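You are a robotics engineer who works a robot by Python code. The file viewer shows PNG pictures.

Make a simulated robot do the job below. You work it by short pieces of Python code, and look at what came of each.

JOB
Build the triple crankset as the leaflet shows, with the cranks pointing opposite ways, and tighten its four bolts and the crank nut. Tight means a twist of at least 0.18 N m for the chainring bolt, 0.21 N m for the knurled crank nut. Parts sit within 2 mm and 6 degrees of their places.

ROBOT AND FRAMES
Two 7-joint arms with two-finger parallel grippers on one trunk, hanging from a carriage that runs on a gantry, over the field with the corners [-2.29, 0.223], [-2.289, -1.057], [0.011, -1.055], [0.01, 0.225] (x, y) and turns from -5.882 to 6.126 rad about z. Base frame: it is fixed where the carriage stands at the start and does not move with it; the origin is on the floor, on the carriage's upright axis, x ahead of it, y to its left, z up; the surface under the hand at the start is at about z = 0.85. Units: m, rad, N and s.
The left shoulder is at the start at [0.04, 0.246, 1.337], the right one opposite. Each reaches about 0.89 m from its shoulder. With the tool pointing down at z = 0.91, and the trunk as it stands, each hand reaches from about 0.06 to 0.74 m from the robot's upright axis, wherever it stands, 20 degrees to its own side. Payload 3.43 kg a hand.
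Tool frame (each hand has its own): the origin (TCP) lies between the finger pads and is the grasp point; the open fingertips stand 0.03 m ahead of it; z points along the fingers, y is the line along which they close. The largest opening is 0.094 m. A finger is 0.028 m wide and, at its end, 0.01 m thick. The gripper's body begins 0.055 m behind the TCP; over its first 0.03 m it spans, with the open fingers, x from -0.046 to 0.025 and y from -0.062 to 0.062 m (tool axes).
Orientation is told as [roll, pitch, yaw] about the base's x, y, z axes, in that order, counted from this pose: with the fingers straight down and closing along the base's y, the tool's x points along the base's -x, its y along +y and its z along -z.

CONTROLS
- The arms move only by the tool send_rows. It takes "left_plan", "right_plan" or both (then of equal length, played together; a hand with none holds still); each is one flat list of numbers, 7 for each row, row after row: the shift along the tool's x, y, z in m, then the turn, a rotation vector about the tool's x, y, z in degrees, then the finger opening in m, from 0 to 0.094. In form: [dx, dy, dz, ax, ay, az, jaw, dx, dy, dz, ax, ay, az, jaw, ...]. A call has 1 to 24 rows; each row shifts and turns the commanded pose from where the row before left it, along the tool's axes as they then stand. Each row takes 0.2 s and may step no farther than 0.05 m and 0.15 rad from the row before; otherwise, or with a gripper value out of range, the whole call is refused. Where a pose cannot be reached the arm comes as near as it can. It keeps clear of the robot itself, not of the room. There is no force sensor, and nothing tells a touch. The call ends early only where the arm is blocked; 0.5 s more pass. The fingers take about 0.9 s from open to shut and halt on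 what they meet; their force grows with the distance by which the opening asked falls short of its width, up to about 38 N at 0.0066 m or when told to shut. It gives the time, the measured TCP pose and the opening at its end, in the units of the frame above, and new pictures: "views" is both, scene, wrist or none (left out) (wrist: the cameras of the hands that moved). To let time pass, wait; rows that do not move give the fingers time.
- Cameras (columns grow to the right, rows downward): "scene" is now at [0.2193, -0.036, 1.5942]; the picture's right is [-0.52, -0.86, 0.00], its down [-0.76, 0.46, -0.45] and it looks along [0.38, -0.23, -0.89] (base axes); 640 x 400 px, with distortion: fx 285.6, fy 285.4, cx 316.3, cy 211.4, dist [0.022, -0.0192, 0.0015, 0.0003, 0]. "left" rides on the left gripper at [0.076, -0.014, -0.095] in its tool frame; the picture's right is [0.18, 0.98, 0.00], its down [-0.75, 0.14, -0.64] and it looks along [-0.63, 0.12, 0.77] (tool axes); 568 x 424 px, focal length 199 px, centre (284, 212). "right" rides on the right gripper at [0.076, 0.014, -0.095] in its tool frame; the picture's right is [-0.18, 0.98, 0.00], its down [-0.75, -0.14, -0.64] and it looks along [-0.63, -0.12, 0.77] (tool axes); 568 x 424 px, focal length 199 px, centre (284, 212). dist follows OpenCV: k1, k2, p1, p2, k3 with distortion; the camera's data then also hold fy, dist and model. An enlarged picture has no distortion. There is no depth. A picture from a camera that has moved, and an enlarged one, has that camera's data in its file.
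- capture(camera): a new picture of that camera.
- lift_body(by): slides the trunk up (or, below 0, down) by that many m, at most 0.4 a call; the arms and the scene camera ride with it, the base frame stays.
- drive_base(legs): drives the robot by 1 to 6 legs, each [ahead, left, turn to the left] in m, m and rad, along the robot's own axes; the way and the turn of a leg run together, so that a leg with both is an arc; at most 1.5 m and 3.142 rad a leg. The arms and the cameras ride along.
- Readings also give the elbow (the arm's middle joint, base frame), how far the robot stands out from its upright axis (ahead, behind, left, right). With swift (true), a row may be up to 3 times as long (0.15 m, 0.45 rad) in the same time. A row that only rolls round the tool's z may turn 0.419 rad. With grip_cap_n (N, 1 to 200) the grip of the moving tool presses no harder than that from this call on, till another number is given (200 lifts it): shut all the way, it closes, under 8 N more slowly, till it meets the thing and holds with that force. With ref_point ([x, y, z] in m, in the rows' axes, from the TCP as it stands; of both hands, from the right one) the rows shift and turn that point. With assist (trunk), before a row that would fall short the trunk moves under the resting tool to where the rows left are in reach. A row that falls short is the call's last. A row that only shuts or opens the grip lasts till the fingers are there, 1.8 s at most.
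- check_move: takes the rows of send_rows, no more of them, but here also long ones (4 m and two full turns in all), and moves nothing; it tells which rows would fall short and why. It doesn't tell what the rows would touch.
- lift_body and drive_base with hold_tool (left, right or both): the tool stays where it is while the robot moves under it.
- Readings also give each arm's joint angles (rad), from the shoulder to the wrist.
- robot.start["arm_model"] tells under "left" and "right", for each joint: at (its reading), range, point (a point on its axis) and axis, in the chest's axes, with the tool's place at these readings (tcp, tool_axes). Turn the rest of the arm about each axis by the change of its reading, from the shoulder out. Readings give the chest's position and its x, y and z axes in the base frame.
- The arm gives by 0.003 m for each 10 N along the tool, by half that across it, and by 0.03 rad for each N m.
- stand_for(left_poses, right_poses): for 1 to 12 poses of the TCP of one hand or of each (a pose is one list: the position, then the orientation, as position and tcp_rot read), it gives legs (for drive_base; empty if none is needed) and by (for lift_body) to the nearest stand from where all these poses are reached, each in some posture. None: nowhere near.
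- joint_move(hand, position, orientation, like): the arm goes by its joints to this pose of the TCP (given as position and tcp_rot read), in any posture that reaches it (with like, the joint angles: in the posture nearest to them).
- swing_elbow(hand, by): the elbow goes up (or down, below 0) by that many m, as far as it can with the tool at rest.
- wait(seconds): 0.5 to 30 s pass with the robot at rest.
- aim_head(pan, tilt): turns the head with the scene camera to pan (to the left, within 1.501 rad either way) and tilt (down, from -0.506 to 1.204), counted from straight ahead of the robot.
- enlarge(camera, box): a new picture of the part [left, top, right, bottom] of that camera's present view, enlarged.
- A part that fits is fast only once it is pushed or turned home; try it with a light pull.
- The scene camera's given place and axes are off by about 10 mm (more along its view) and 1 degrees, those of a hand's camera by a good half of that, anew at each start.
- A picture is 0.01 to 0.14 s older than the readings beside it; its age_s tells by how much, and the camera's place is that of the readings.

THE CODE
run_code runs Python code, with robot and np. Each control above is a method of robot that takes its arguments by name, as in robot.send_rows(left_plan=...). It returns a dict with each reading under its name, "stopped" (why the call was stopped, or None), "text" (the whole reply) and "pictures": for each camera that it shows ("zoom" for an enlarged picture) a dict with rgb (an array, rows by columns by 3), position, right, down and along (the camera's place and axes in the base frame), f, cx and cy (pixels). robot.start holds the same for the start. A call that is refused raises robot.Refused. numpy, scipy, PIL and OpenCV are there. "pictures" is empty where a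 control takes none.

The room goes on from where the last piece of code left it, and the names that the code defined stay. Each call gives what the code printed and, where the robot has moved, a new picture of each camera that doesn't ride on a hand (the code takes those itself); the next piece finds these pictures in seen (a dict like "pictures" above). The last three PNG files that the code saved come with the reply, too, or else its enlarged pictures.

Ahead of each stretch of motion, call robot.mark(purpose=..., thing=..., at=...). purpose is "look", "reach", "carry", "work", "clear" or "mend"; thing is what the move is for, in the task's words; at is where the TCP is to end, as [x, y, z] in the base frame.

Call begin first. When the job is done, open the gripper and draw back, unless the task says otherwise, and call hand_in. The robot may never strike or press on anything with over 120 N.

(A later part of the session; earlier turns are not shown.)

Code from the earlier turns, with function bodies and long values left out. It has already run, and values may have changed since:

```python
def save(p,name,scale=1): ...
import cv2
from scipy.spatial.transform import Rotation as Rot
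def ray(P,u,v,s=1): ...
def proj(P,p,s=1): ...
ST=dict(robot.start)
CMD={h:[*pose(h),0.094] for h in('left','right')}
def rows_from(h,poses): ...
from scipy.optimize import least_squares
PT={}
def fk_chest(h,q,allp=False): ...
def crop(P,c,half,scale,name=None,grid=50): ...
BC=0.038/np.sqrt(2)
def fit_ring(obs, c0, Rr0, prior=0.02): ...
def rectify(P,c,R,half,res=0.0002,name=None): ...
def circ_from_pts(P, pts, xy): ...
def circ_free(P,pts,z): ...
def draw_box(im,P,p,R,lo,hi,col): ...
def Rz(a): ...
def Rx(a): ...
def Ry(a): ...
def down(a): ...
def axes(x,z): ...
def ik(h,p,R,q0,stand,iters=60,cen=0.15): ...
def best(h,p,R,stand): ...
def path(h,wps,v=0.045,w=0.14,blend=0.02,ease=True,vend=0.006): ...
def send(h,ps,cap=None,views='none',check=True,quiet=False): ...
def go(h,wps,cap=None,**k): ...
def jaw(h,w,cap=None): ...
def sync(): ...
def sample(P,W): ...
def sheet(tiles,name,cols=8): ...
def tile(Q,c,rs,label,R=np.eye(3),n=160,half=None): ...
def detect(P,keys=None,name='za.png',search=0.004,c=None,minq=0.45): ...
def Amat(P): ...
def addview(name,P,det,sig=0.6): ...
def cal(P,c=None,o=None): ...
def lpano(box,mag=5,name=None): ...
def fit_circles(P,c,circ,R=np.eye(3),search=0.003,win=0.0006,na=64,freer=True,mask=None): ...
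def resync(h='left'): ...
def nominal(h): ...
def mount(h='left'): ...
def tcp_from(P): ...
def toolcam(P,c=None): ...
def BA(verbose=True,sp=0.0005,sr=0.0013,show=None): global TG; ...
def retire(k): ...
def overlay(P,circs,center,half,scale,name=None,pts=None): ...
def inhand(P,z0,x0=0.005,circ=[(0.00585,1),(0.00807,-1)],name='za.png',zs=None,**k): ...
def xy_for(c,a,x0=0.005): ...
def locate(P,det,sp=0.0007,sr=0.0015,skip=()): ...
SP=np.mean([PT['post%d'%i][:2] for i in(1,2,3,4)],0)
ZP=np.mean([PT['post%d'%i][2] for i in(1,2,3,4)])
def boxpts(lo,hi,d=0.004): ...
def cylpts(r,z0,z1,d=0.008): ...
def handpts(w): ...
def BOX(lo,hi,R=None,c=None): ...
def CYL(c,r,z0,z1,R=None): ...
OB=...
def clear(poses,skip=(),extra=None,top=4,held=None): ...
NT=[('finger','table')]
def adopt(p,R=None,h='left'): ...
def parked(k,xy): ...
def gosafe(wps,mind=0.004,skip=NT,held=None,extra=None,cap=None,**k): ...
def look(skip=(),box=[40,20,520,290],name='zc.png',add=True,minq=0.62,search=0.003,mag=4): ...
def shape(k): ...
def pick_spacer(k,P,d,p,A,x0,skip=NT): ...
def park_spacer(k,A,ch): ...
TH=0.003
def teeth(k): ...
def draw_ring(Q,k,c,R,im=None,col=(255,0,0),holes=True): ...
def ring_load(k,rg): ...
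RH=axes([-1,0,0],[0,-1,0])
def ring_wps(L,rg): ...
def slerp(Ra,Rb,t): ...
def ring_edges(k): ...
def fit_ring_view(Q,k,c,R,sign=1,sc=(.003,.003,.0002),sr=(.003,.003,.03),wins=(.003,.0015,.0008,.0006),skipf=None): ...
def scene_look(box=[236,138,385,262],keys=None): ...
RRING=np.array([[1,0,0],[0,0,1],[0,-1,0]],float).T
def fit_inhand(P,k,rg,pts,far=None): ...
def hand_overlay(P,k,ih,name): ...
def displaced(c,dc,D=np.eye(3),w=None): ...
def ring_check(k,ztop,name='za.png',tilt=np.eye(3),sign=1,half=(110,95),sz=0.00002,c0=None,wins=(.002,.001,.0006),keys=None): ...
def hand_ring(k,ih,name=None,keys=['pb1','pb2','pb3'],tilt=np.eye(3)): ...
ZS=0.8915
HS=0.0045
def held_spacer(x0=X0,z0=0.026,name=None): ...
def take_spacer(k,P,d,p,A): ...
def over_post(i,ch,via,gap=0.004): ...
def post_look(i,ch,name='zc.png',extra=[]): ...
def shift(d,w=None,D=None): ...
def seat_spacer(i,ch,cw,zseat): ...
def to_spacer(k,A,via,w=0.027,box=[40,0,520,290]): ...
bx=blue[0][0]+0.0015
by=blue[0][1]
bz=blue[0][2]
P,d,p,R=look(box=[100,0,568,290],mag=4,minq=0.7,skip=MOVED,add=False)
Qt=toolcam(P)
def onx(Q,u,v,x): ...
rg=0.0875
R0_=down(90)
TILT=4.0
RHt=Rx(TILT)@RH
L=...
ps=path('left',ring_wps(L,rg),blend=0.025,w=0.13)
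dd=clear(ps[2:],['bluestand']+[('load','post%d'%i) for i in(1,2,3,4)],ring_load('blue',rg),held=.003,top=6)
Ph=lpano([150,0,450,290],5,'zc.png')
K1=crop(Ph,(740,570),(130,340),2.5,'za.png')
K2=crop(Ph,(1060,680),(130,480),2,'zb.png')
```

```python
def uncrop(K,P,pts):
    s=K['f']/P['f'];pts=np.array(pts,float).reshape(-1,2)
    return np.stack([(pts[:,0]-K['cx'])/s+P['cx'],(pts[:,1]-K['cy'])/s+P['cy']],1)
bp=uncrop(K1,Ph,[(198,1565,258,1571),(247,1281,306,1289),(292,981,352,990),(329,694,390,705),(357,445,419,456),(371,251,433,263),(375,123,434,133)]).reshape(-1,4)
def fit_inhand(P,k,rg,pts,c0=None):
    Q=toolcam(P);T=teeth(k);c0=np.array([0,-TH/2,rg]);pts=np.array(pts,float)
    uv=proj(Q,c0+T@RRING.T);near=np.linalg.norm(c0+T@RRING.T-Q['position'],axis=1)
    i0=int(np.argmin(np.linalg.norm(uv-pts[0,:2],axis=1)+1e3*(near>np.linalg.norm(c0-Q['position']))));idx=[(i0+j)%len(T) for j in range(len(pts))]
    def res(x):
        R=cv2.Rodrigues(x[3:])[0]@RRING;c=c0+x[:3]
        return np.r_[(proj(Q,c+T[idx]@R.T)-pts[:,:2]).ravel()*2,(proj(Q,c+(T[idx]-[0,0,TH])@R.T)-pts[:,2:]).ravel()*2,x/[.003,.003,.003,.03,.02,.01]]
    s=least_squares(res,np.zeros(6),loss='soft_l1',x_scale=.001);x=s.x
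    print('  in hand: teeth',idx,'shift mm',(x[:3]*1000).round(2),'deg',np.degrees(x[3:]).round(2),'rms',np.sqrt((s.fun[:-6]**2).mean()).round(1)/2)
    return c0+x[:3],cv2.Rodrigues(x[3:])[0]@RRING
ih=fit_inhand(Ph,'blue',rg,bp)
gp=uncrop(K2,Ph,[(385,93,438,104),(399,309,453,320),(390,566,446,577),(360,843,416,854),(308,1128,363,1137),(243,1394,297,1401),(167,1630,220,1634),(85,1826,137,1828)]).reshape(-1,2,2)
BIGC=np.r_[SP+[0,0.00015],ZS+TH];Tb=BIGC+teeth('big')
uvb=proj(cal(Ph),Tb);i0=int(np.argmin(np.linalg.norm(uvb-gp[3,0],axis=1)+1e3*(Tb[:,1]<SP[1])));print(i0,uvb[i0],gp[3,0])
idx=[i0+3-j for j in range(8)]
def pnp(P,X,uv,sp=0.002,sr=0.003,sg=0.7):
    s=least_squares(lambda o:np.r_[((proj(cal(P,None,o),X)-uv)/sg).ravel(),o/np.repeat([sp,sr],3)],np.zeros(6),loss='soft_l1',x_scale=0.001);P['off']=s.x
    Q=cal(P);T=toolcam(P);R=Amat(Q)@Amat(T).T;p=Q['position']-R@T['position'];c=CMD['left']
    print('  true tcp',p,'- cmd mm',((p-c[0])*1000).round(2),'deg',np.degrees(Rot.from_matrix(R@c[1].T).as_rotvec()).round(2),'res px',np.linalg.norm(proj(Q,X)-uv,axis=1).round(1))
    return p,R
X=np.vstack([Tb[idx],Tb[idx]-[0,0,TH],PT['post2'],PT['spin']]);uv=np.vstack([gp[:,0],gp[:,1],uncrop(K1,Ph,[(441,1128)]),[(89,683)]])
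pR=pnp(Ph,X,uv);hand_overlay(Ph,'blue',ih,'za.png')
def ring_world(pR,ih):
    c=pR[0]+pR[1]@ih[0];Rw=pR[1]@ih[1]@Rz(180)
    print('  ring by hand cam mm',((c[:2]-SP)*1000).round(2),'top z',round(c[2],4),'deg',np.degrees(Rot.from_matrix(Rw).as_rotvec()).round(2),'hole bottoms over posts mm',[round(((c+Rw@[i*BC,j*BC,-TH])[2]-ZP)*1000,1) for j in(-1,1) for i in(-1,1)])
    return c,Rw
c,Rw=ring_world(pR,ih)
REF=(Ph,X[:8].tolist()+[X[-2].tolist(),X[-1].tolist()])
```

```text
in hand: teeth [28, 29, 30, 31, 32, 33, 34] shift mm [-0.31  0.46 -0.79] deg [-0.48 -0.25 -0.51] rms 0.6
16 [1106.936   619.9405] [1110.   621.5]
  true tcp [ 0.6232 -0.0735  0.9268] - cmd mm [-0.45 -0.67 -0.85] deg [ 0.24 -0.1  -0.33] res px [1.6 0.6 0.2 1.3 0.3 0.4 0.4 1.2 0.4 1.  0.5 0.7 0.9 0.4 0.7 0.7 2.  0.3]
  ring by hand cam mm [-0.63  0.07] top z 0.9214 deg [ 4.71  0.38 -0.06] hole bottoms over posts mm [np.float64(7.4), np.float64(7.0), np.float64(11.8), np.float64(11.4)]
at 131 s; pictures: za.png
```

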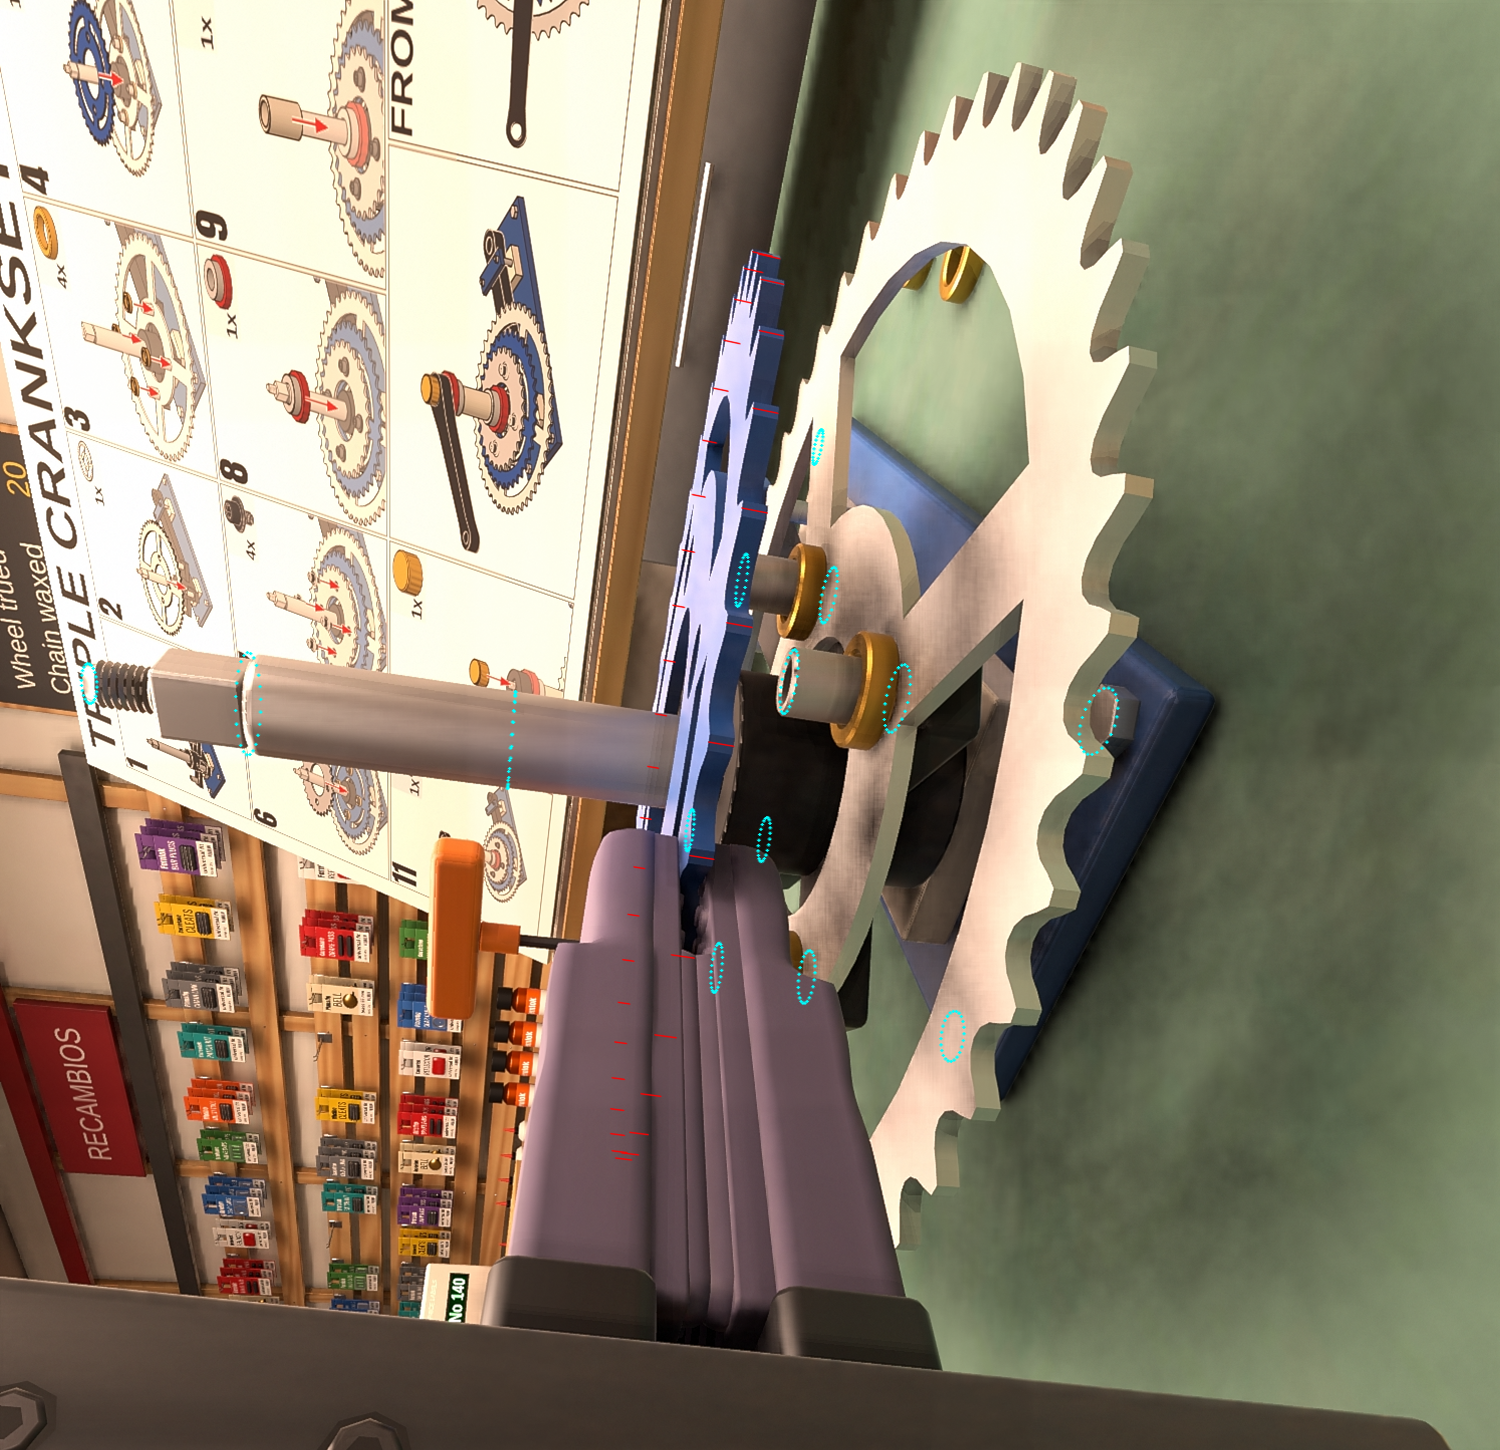

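```python
def track(REF,prior=None,h=13,s=30,keep=None):
    P0,X=REF;X=np.array(X);P=lpano([150,0,450,290],5);P['off']=P0['off'].copy()
    u0=proj(cal(P0),X);u1=proj(cal(P),X);g0=cv2.cvtColor(P0['rgb'],cv2.COLOR_RGB2GRAY).astype(np.float32);g1=cv2.cvtColor(P['rgb'],cv2.COLOR_RGB2GRAY).astype(np.float32)
    Xs=[];U=[]
    for x,a,b in zip(X,u0,u1):
        if min(*a,*b)<h+s: continue
        t=cv2.getRectSubPix(g0,(2*h+1,2*h+1),tuple(map(float,a)));w=cv2.getRectSubPix(g1,(2*(h+s)+1,2*(h+s)+1),tuple(map(float,b)))
        m=cv2.matchTemplate(w,t,cv2.TM_CCOEFF_NORMED);j,i=np.unravel_index(m.argmax(),m.shape)
        if m[j,i]<0.8 or not(0<i<2*s and 0<j<2*s): continue
        f=lambda y0,y1,y2:.5*(y0-y2)/(y0-2*y1+y2)
        Xs.append(x);U.append(b+[i-s+f(*m[j,i-1:i+2]),j-s+f(*m[j-1:j+2,i])])
    return P,pnp(P,np.array(Xs),np.array(U))
c=np.r_[SP+[-.00068,.00005],0.9214]
send('left',[displaced(c,[.0006,-.00015,-z],Rz(0.28)) for z in(.0025,.005,.0062)])
P1,pR=track(REF);c2,Rw=ring_world(pR,ih)
c,yaw=ring_check('blue',c2[2],tilt=Rx(4.7),sign=0)
```

```text
left t 131.8 pos [ 0.6248 -0.073   0.9202] rpy deg [-86.3  -0.2   0.2] w 0.0018 | err mm [ 0.9 -0.  -1.2] deg [-0.29 -0.17 -0.05] q [0.538, 1.18, -1.686, 1.26, 1.023, 0.618, 3.028] stop None
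  true tcp [ 0.6239 -0.075   0.9215] - cmd mm [ 0.02 -2.02  0.14] deg [-0.19 -0.1  -0.09] res px [0.2 0.2 0.3 0.3 0.2 0.1 0.1]
  ring by hand cam mm [ 0.81 -1.46] top z 0.9168 deg [4.28 0.41 0.47] hole bottoms over posts mm [np.float64(3.0), np.float64(2.6), np.float64(7.0), np.float64(6.7)]
  scene off [-0.   0.5  0.1 -0.2 -0.  -0. ]
  marks {'pb3': 0.1, 'spin': 0.1, 't1': 0.0, 't2': 0.1, 't3': 0.0, 't4': 0.1, 'crhole': 0.2, 'cupA': 0.0, 'cupB': 0.1}
  ring fit n 261 inliers 231 shift mm [ 0.65 -1.57  0.  ] deg [-0.89 -0.28  0.17]
  ring - posts mm [ 0.65 -1.57] z 0.9168 yaw 0.17
at 132 s; pictures: scene, za.png
```

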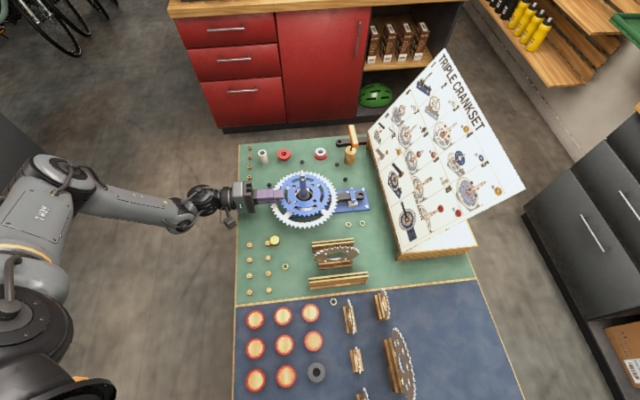

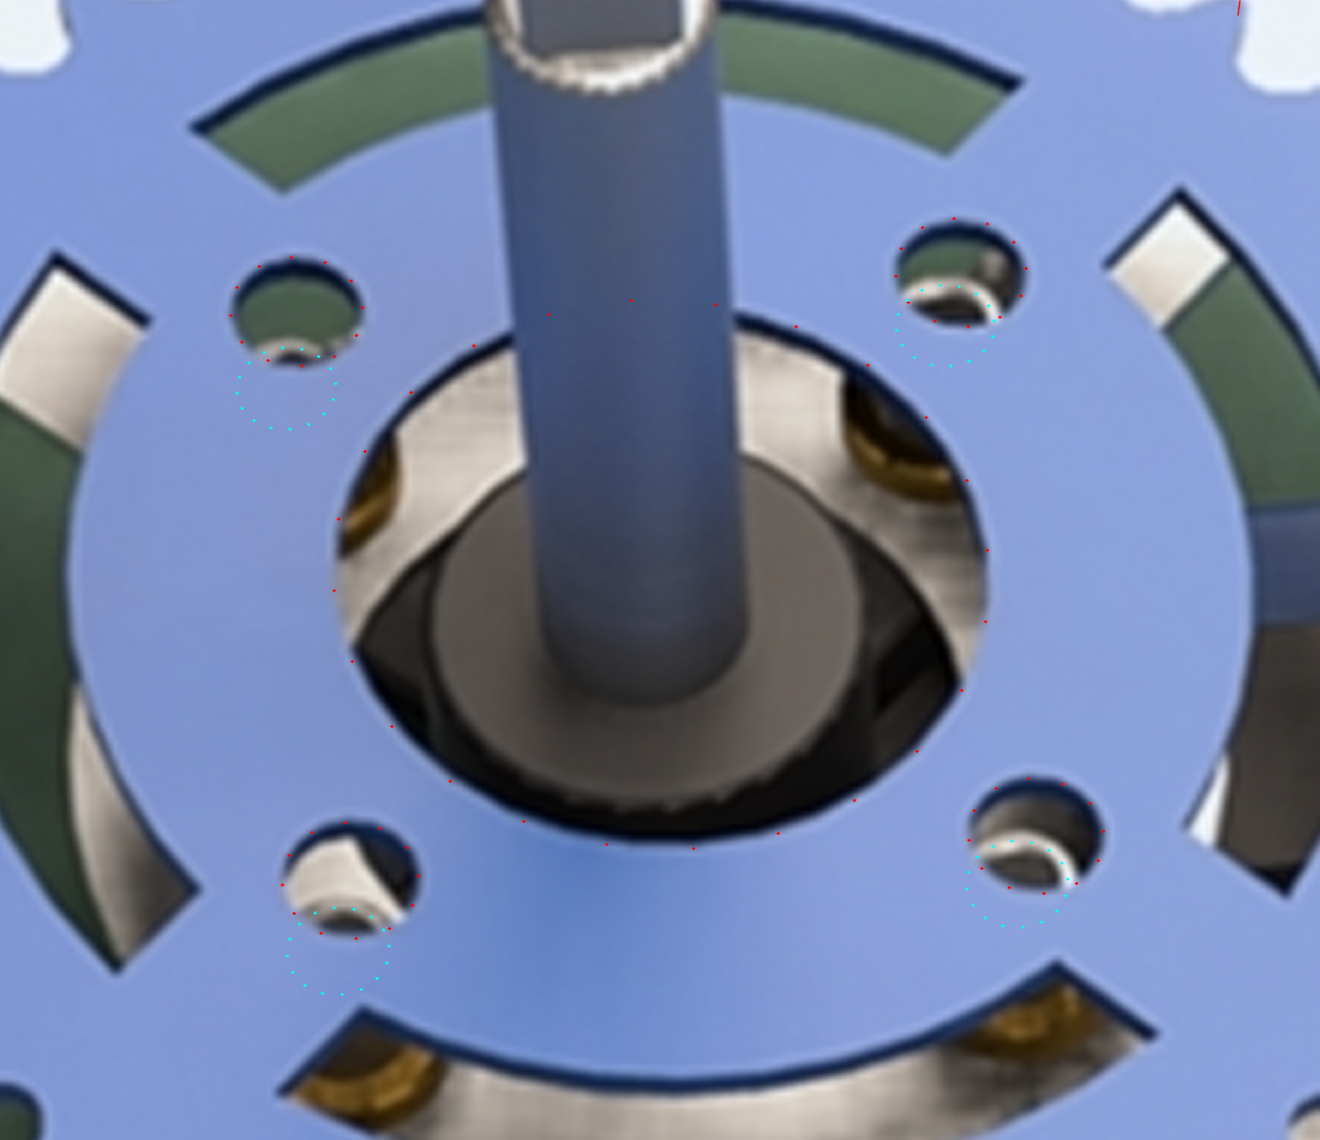

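```python
def ring_step(k,c,d,dyaw,tilt,sign=0):
    send('left',[displaced(c,[d[0],d[1],d[2]*t],Rz(dyaw)) for t in(.5,1)])
    P1,pR=track(REF);c2,Rw=ring_world(pR,ih)
    c,yaw=ring_check(k,c2[2],tilt=Rx(np.degrees(Rot.from_matrix(Rw).as_rotvec()[0])),sign=sign)
    return c,yaw,P1,pR
c,yaw,P1,pR=ring_step('blue',c,[-.0006,.0012,-.0015],-0.12,4.3)
```

```text
left t 132.6 pos [ 0.6233 -0.0723  0.9195] rpy deg [-86.1  -0.1   0.4] w 0.0018 | err mm [-0.1 -0.5 -0.4] deg [-0.12 -0.06  0.24] q [0.496, 1.187, -1.623, 1.274, 0.99, 0.632, 3.004] stop None
  true tcp [ 0.6229 -0.0737  0.9204] - cmd mm [-0.54 -1.9   0.5 ] deg [-0.16 -0.11 -0.  ] res px [0.2 0.2 0.3 0.2 0.1 0.2 0.1]
  ring by hand cam mm [-0.22 -0.15] top z 0.9156 deg [4.32 0.4  0.43] hole bottoms over posts mm [np.float64(1.8), np.float64(1.4), np.float64(5.8), np.float64(5.5)]
  scene off [-0.2  0.5  0.2 -0.1  0.  -0. ]
  marks {'spin': 0.1, 't1': 0.1, 't2': 0.0, 't3': 0.0, 't4': 0.1, 'keyh': 0.1, 'crhole': 0.1, 'cupB': 0.1}
  ring fit n 251 inliers 225 shift mm [-0.45 -0.24  0.  ] deg [-0.   -0.26  0.31]
  ring - posts mm [-0.45 -0.24] z 0.9156 yaw 0.31
at 133 s; pictures: scene, za.png
```

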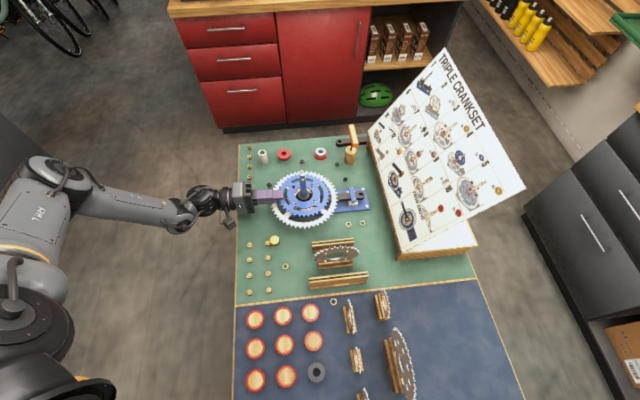

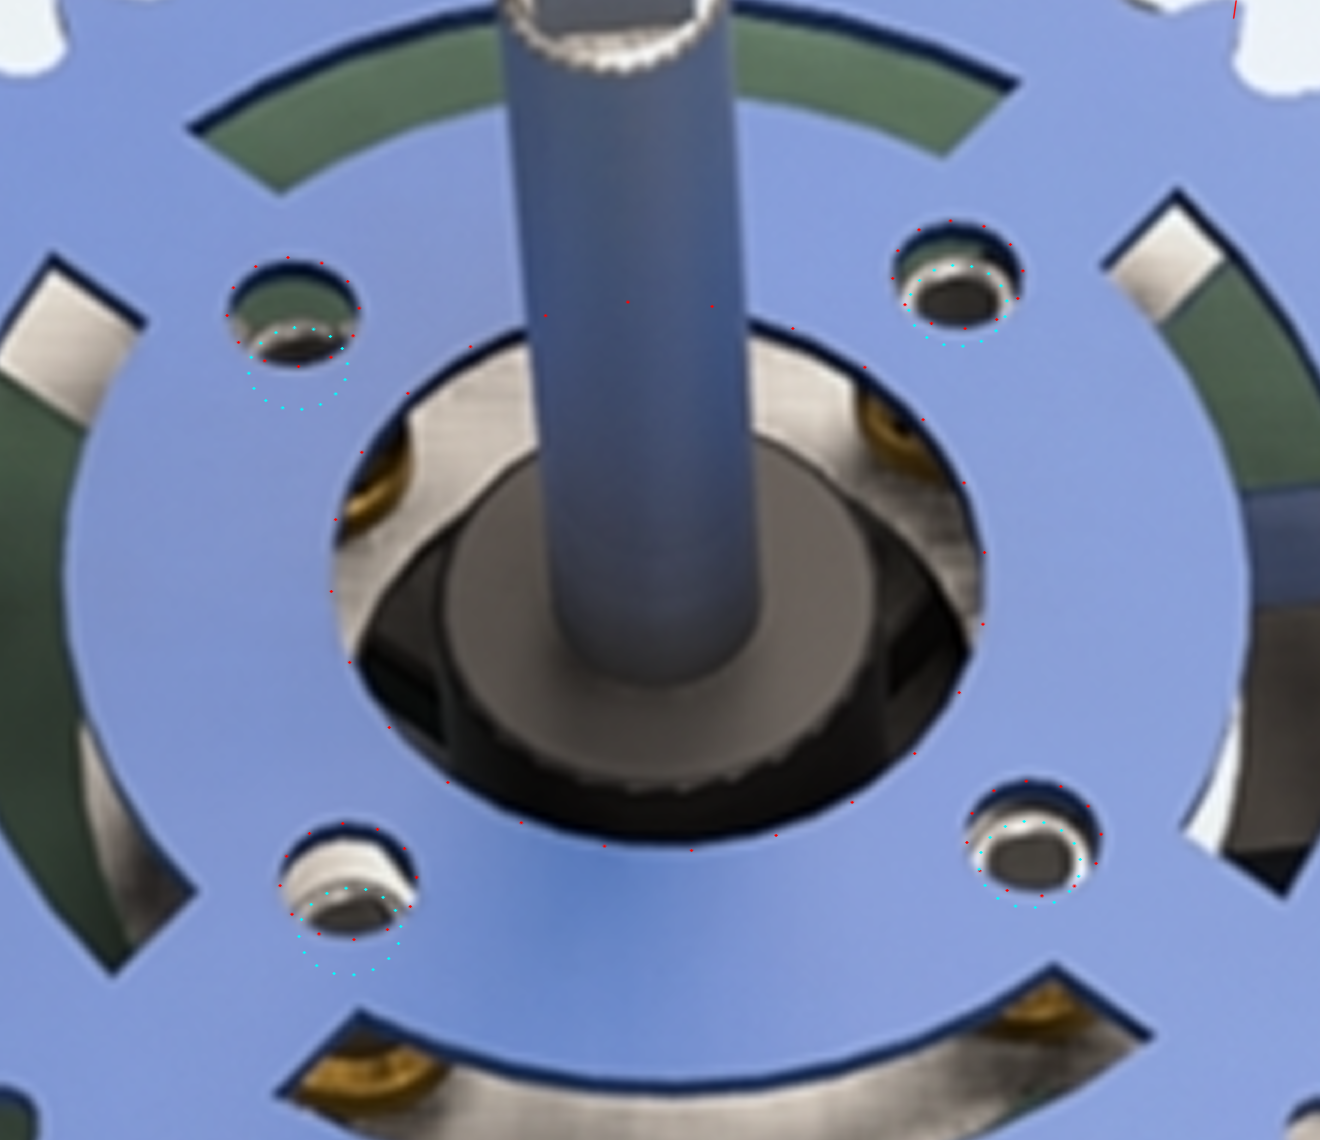

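```python
send('left',[displaced(c,[.0002,.0001,-z],Rz(-0.2)) for z in(.001,.002,.0032,.0045)])
P1,pR=track(REF);c2,Rw=ring_world(pR,ih);hand_overlay(P1,'blue',ih,'zc.png')
c,yaw=ring_check('blue',c2[2],tilt=Rx(4.3),sign=0)
```

```text
left t 133.8 pos [ 0.6241 -0.0721  0.9139] rpy deg [-86.   -0.1  -0.1] w 0.0018 | err mm [ 0.2 -0.4 -1.5] deg [-0.   -0.06 -0.07] q [0.41, 1.178, -1.494, 1.264, 0.927, 0.679, 2.969] stop None
  true tcp [ 0.6237 -0.0737  0.9153] - cmd mm [-0.26 -2.   -0.08] deg [-0.1  -0.07 -0.44] res px [0.8 0.3 0.2 0.3 0.3 0.3 0.2]
  ring by hand cam mm [-0.4  -0.14] top z 0.9105 deg [ 4.38  0.41 -0.21] hole bottoms over posts mm [np.float64(-3.4), np.float64(-3.8), np.float64(0.7), np.float64(0.3)]
  scene off [-0.   0.5  0.2 -0.1 -0.1 -0. ]
  marks {'pb3': 0.3, 'pb4': 0.1, 'spin': 0.1, 't1': 0.1, 't2': 0.0, 't3': 0.1, 't4': 0.1, 'keyh': 0.2, 'crhole': 0.2, 'cupA': 0.1, 'cupB': 0.0, 'post3': 0.1, 'post4': 0.1}
  ring fit n 240 inliers 207 shift mm [-0.32 -0.05  0.  ] deg [-0.   -0.33 -0.31]
  ring - posts mm [-0.32 -0.05] z 0.9105 yaw -0.31
at 134 s; pictures: scene, zc.png, za.png
```

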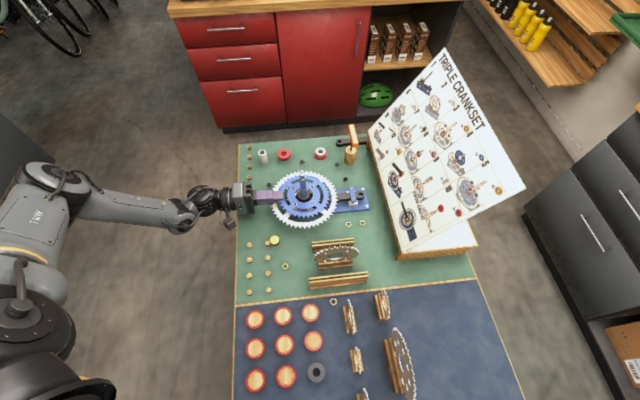

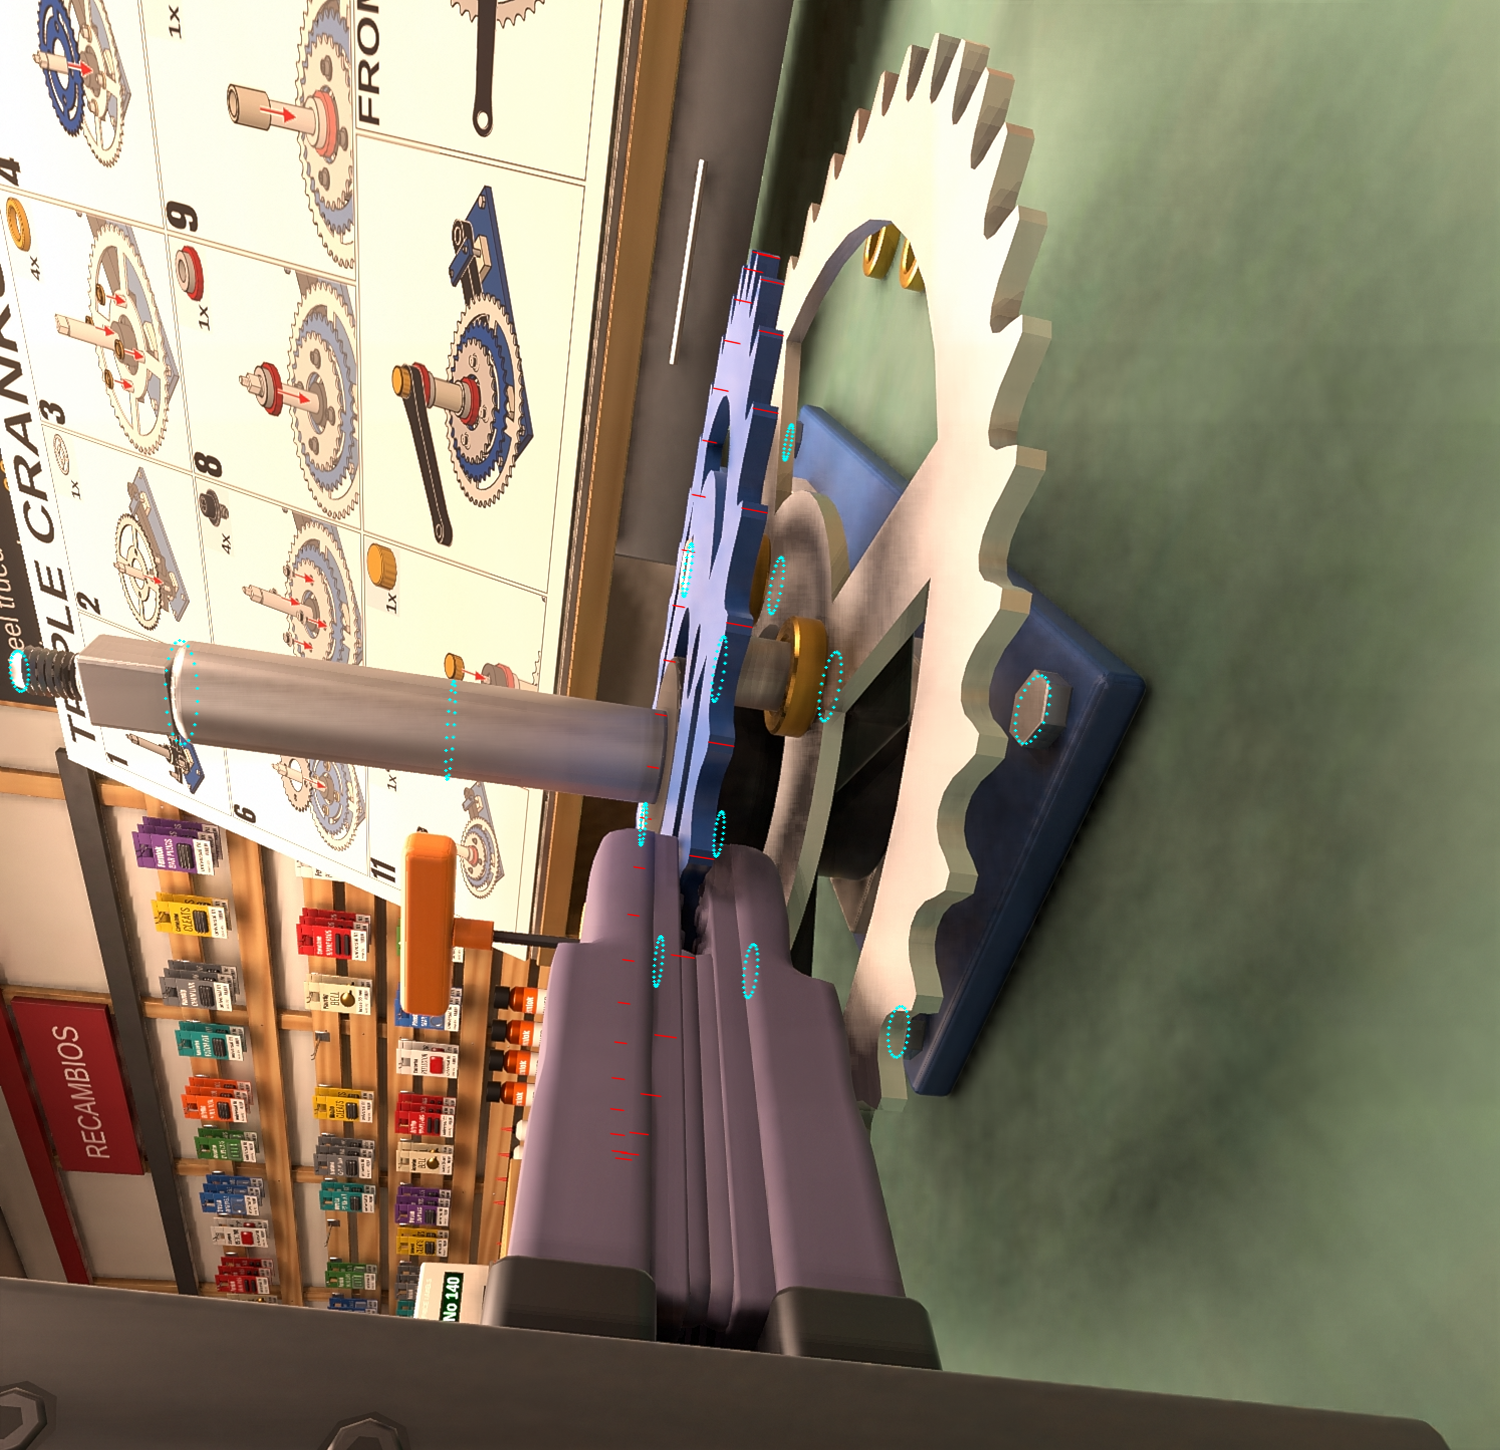

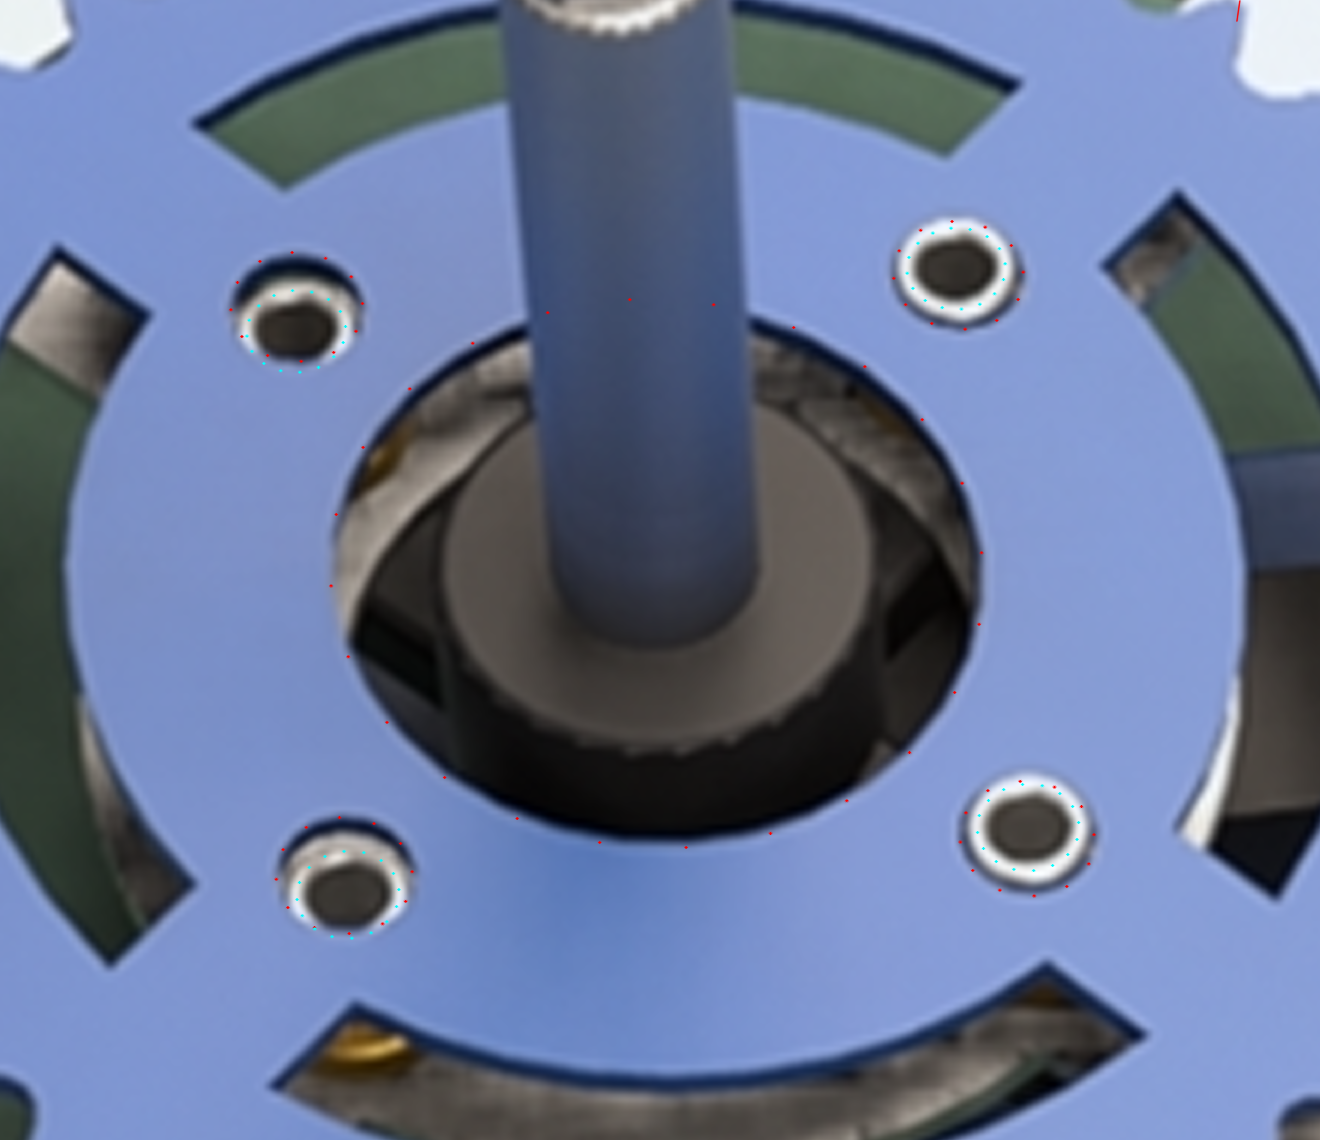

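```python
send('left',[displaced(c,[.0001,0,-z],Rz(0.1)) for z in(.0012,.0024,.0034)])
P1,pR=track(REF);c2,Rw=ring_world(pR,ih)
c,yaw=ring_check('blue',c2[2],tilt=Rx(4.3),sign=0,name='zb.png')
assert c2[2]<0.9082 and np.linalg.norm(c[:2]-SP)<0.0006
robot.mark(purpose='clear',thing='blue chainring',at=[float(SP[0]),-0.045,0.916])
send('left',[shift([0,0,.0005],0.006),shift([0,0,.0018],0.006),shift([0,0,.0018],0.006)]+[shift([0,y,.0018],0.006) for y in(.003,.008,.014,.019,.024,.029)])
P1=lpano([150,0,450,290],5,'zc.png')
c,yaw=ring_check('blue',ZS+2*TH+HS,sign=0)
```

```text
left t 134.5 pos [ 0.6236 -0.0711  0.9116] rpy deg [-86.   -0.1  -0.1] w 0.0018 | err mm [-0.3  0.6 -0.4] deg [-0.   -0.06 -0.17] q [0.354, 1.169, -1.41, 1.258, 0.887, 0.703, 2.943] stop None
  true tcp [ 0.6241 -0.0735  0.9132] - cmd mm [ 0.25 -1.83  1.19] deg [-0.08 -0.04 -0.59] res px [0.9 0.3 0.3 0.5 0.2 0.7 0.1]
  ring by hand cam mm [-0.02  0.03] top z 0.9083 deg [ 4.4   0.44 -0.26] hole bottoms over posts mm [np.float64(-5.5), np.float64(-6.0), np.float64(-1.4), np.float64(-1.8)]
  scene off [-0.1  0.4  0.2 -0.2  0.1  0. ]
  marks {'pb3': 0.2, 'spin': 0.1, 't1': 0.1, 't2': 0.1, 't3': 0.1, 't4': 0.0, 'keyh': 0.1, 'crhole': 0.2, 'cupA': 0.1, 'cupB': 0.0, 'post1': 0.2, 'post2': 0.1, 'post3': 0.2, 'post4': 0.0}
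  ring fit n 207 inliers 171 shift mm [0.26 0.33 0.  ] deg [-0.   -0.45 -1.95]
  ring - posts mm [0.26 0.33] z 0.9083 yaw -1.95
Traceback (most recent call last):
  File "code64", line 5, in <module>
    assert c2[2]<0.9082 and np.linalg.norm(c[:2]-SP)<0.0006
           ^^^^^^^^^^^^^^^^^^^^^^^^^^^^^^^^^^^^^^^^^^^^^^^^
AssertionError
at 135 s; pictures: scene, zb.png
```

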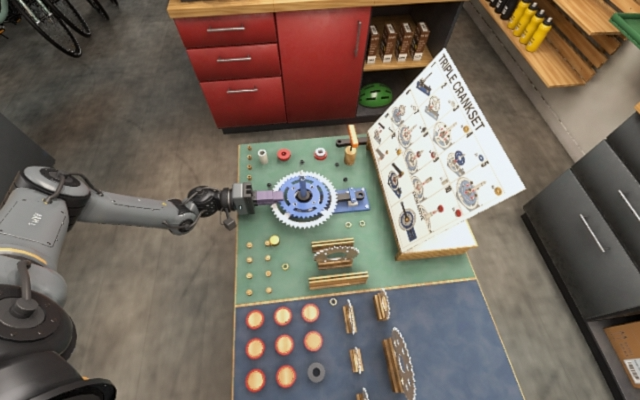

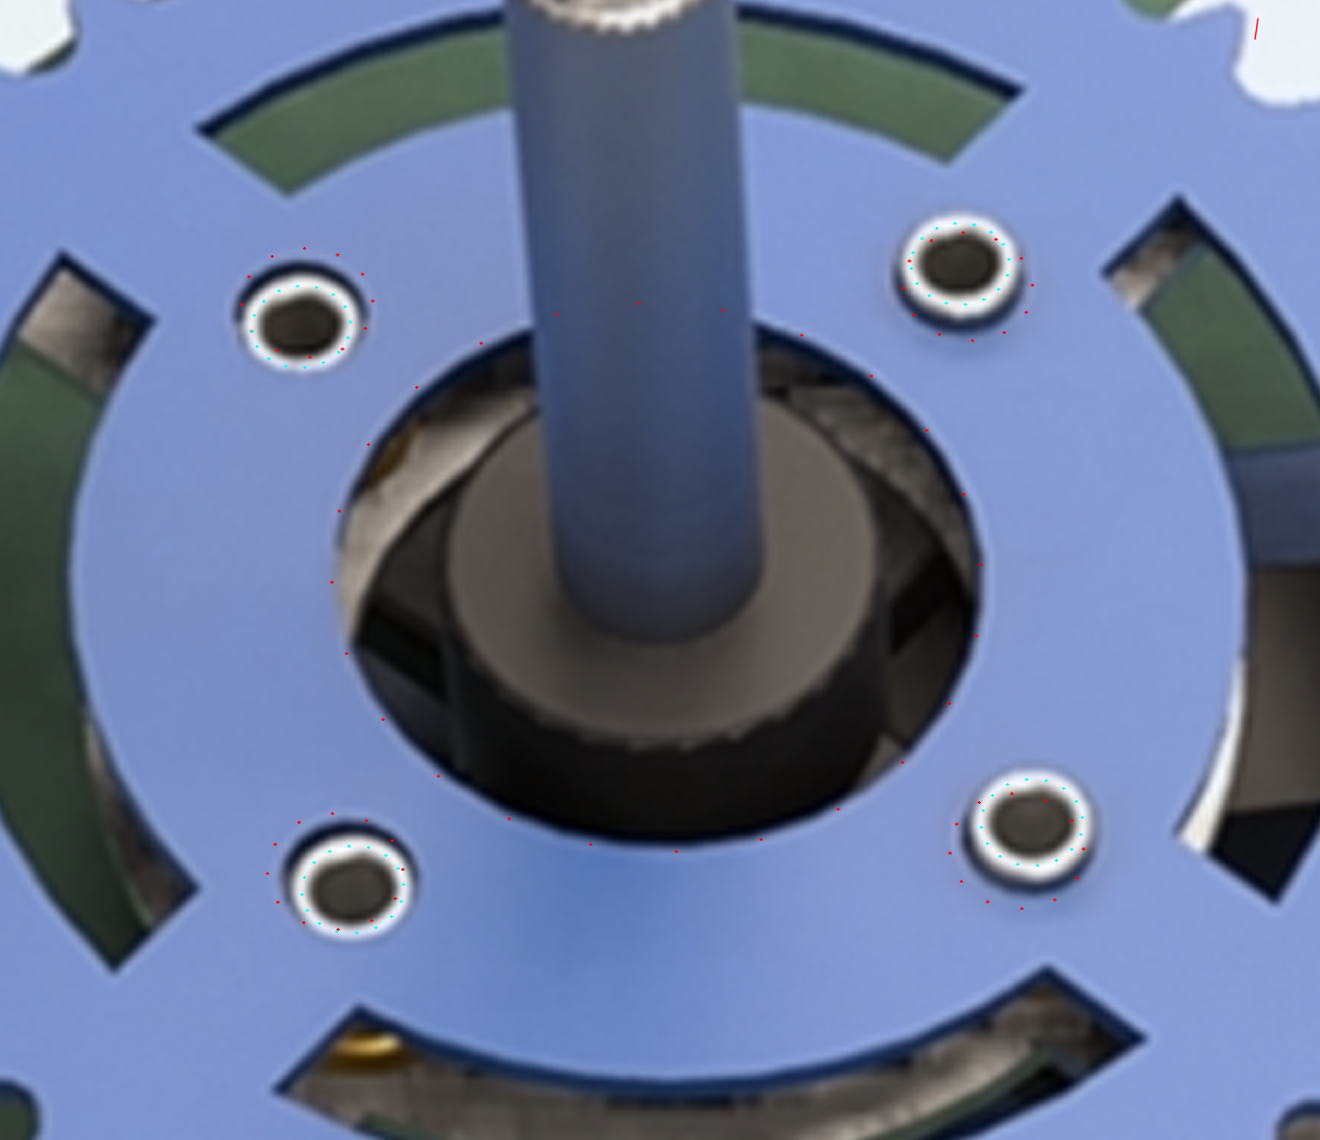

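```python
robot.mark(purpose='clear',thing='blue chainring',at=[float(SP[0]),-0.045,0.916])
send('left',[shift([0,0,.001],0.006),shift([0,0,.0026],0.006),shift([0,0,.0028],0.006)]+[shift([0,y,.0028],0.006) for y in(.003,.008,.014,.019,.024,.029)])
P1=lpano([150,0,450,290],5,'zc.png')
c,yaw=ring_check('blue',ZS+2*TH+HS,sign=0)
```

```text
left t 136.8 pos [ 0.6246 -0.0423  0.9143] rpy deg [-85.9  -0.1  -0.1] w 0.006 | err mm [ 0.7  0.4 -0.5] deg [ 0.06 -0.06 -0.17] q [0.253, 1.203, -1.325, 1.264, 0.915, 0.745, 2.958] stop None
  scene off [-0.1  0.5  0.2 -0.1  0.  -0. ]
  marks {'spin': 0.1, 't1': 0.0, 't2': 0.0, 't3': 0.0, 't4': 0.1, 'keyh': 0.1, 'crhole': 0.1, 'cupA': 0.1, 'cupB': 0.1, 'post1': 0.1, 'post2': 0.2, 'post3': 0.1, 'post4': 0.1}
  ring fit n 233 inliers 206 shift mm [0.17 0.47 0.  ] deg [-0.   -0.54  0.04]
  ring - posts mm [0.17 0.47] z 0.902 yaw 0.04
at 137 s; pictures: scene, zc.png, za.png
```

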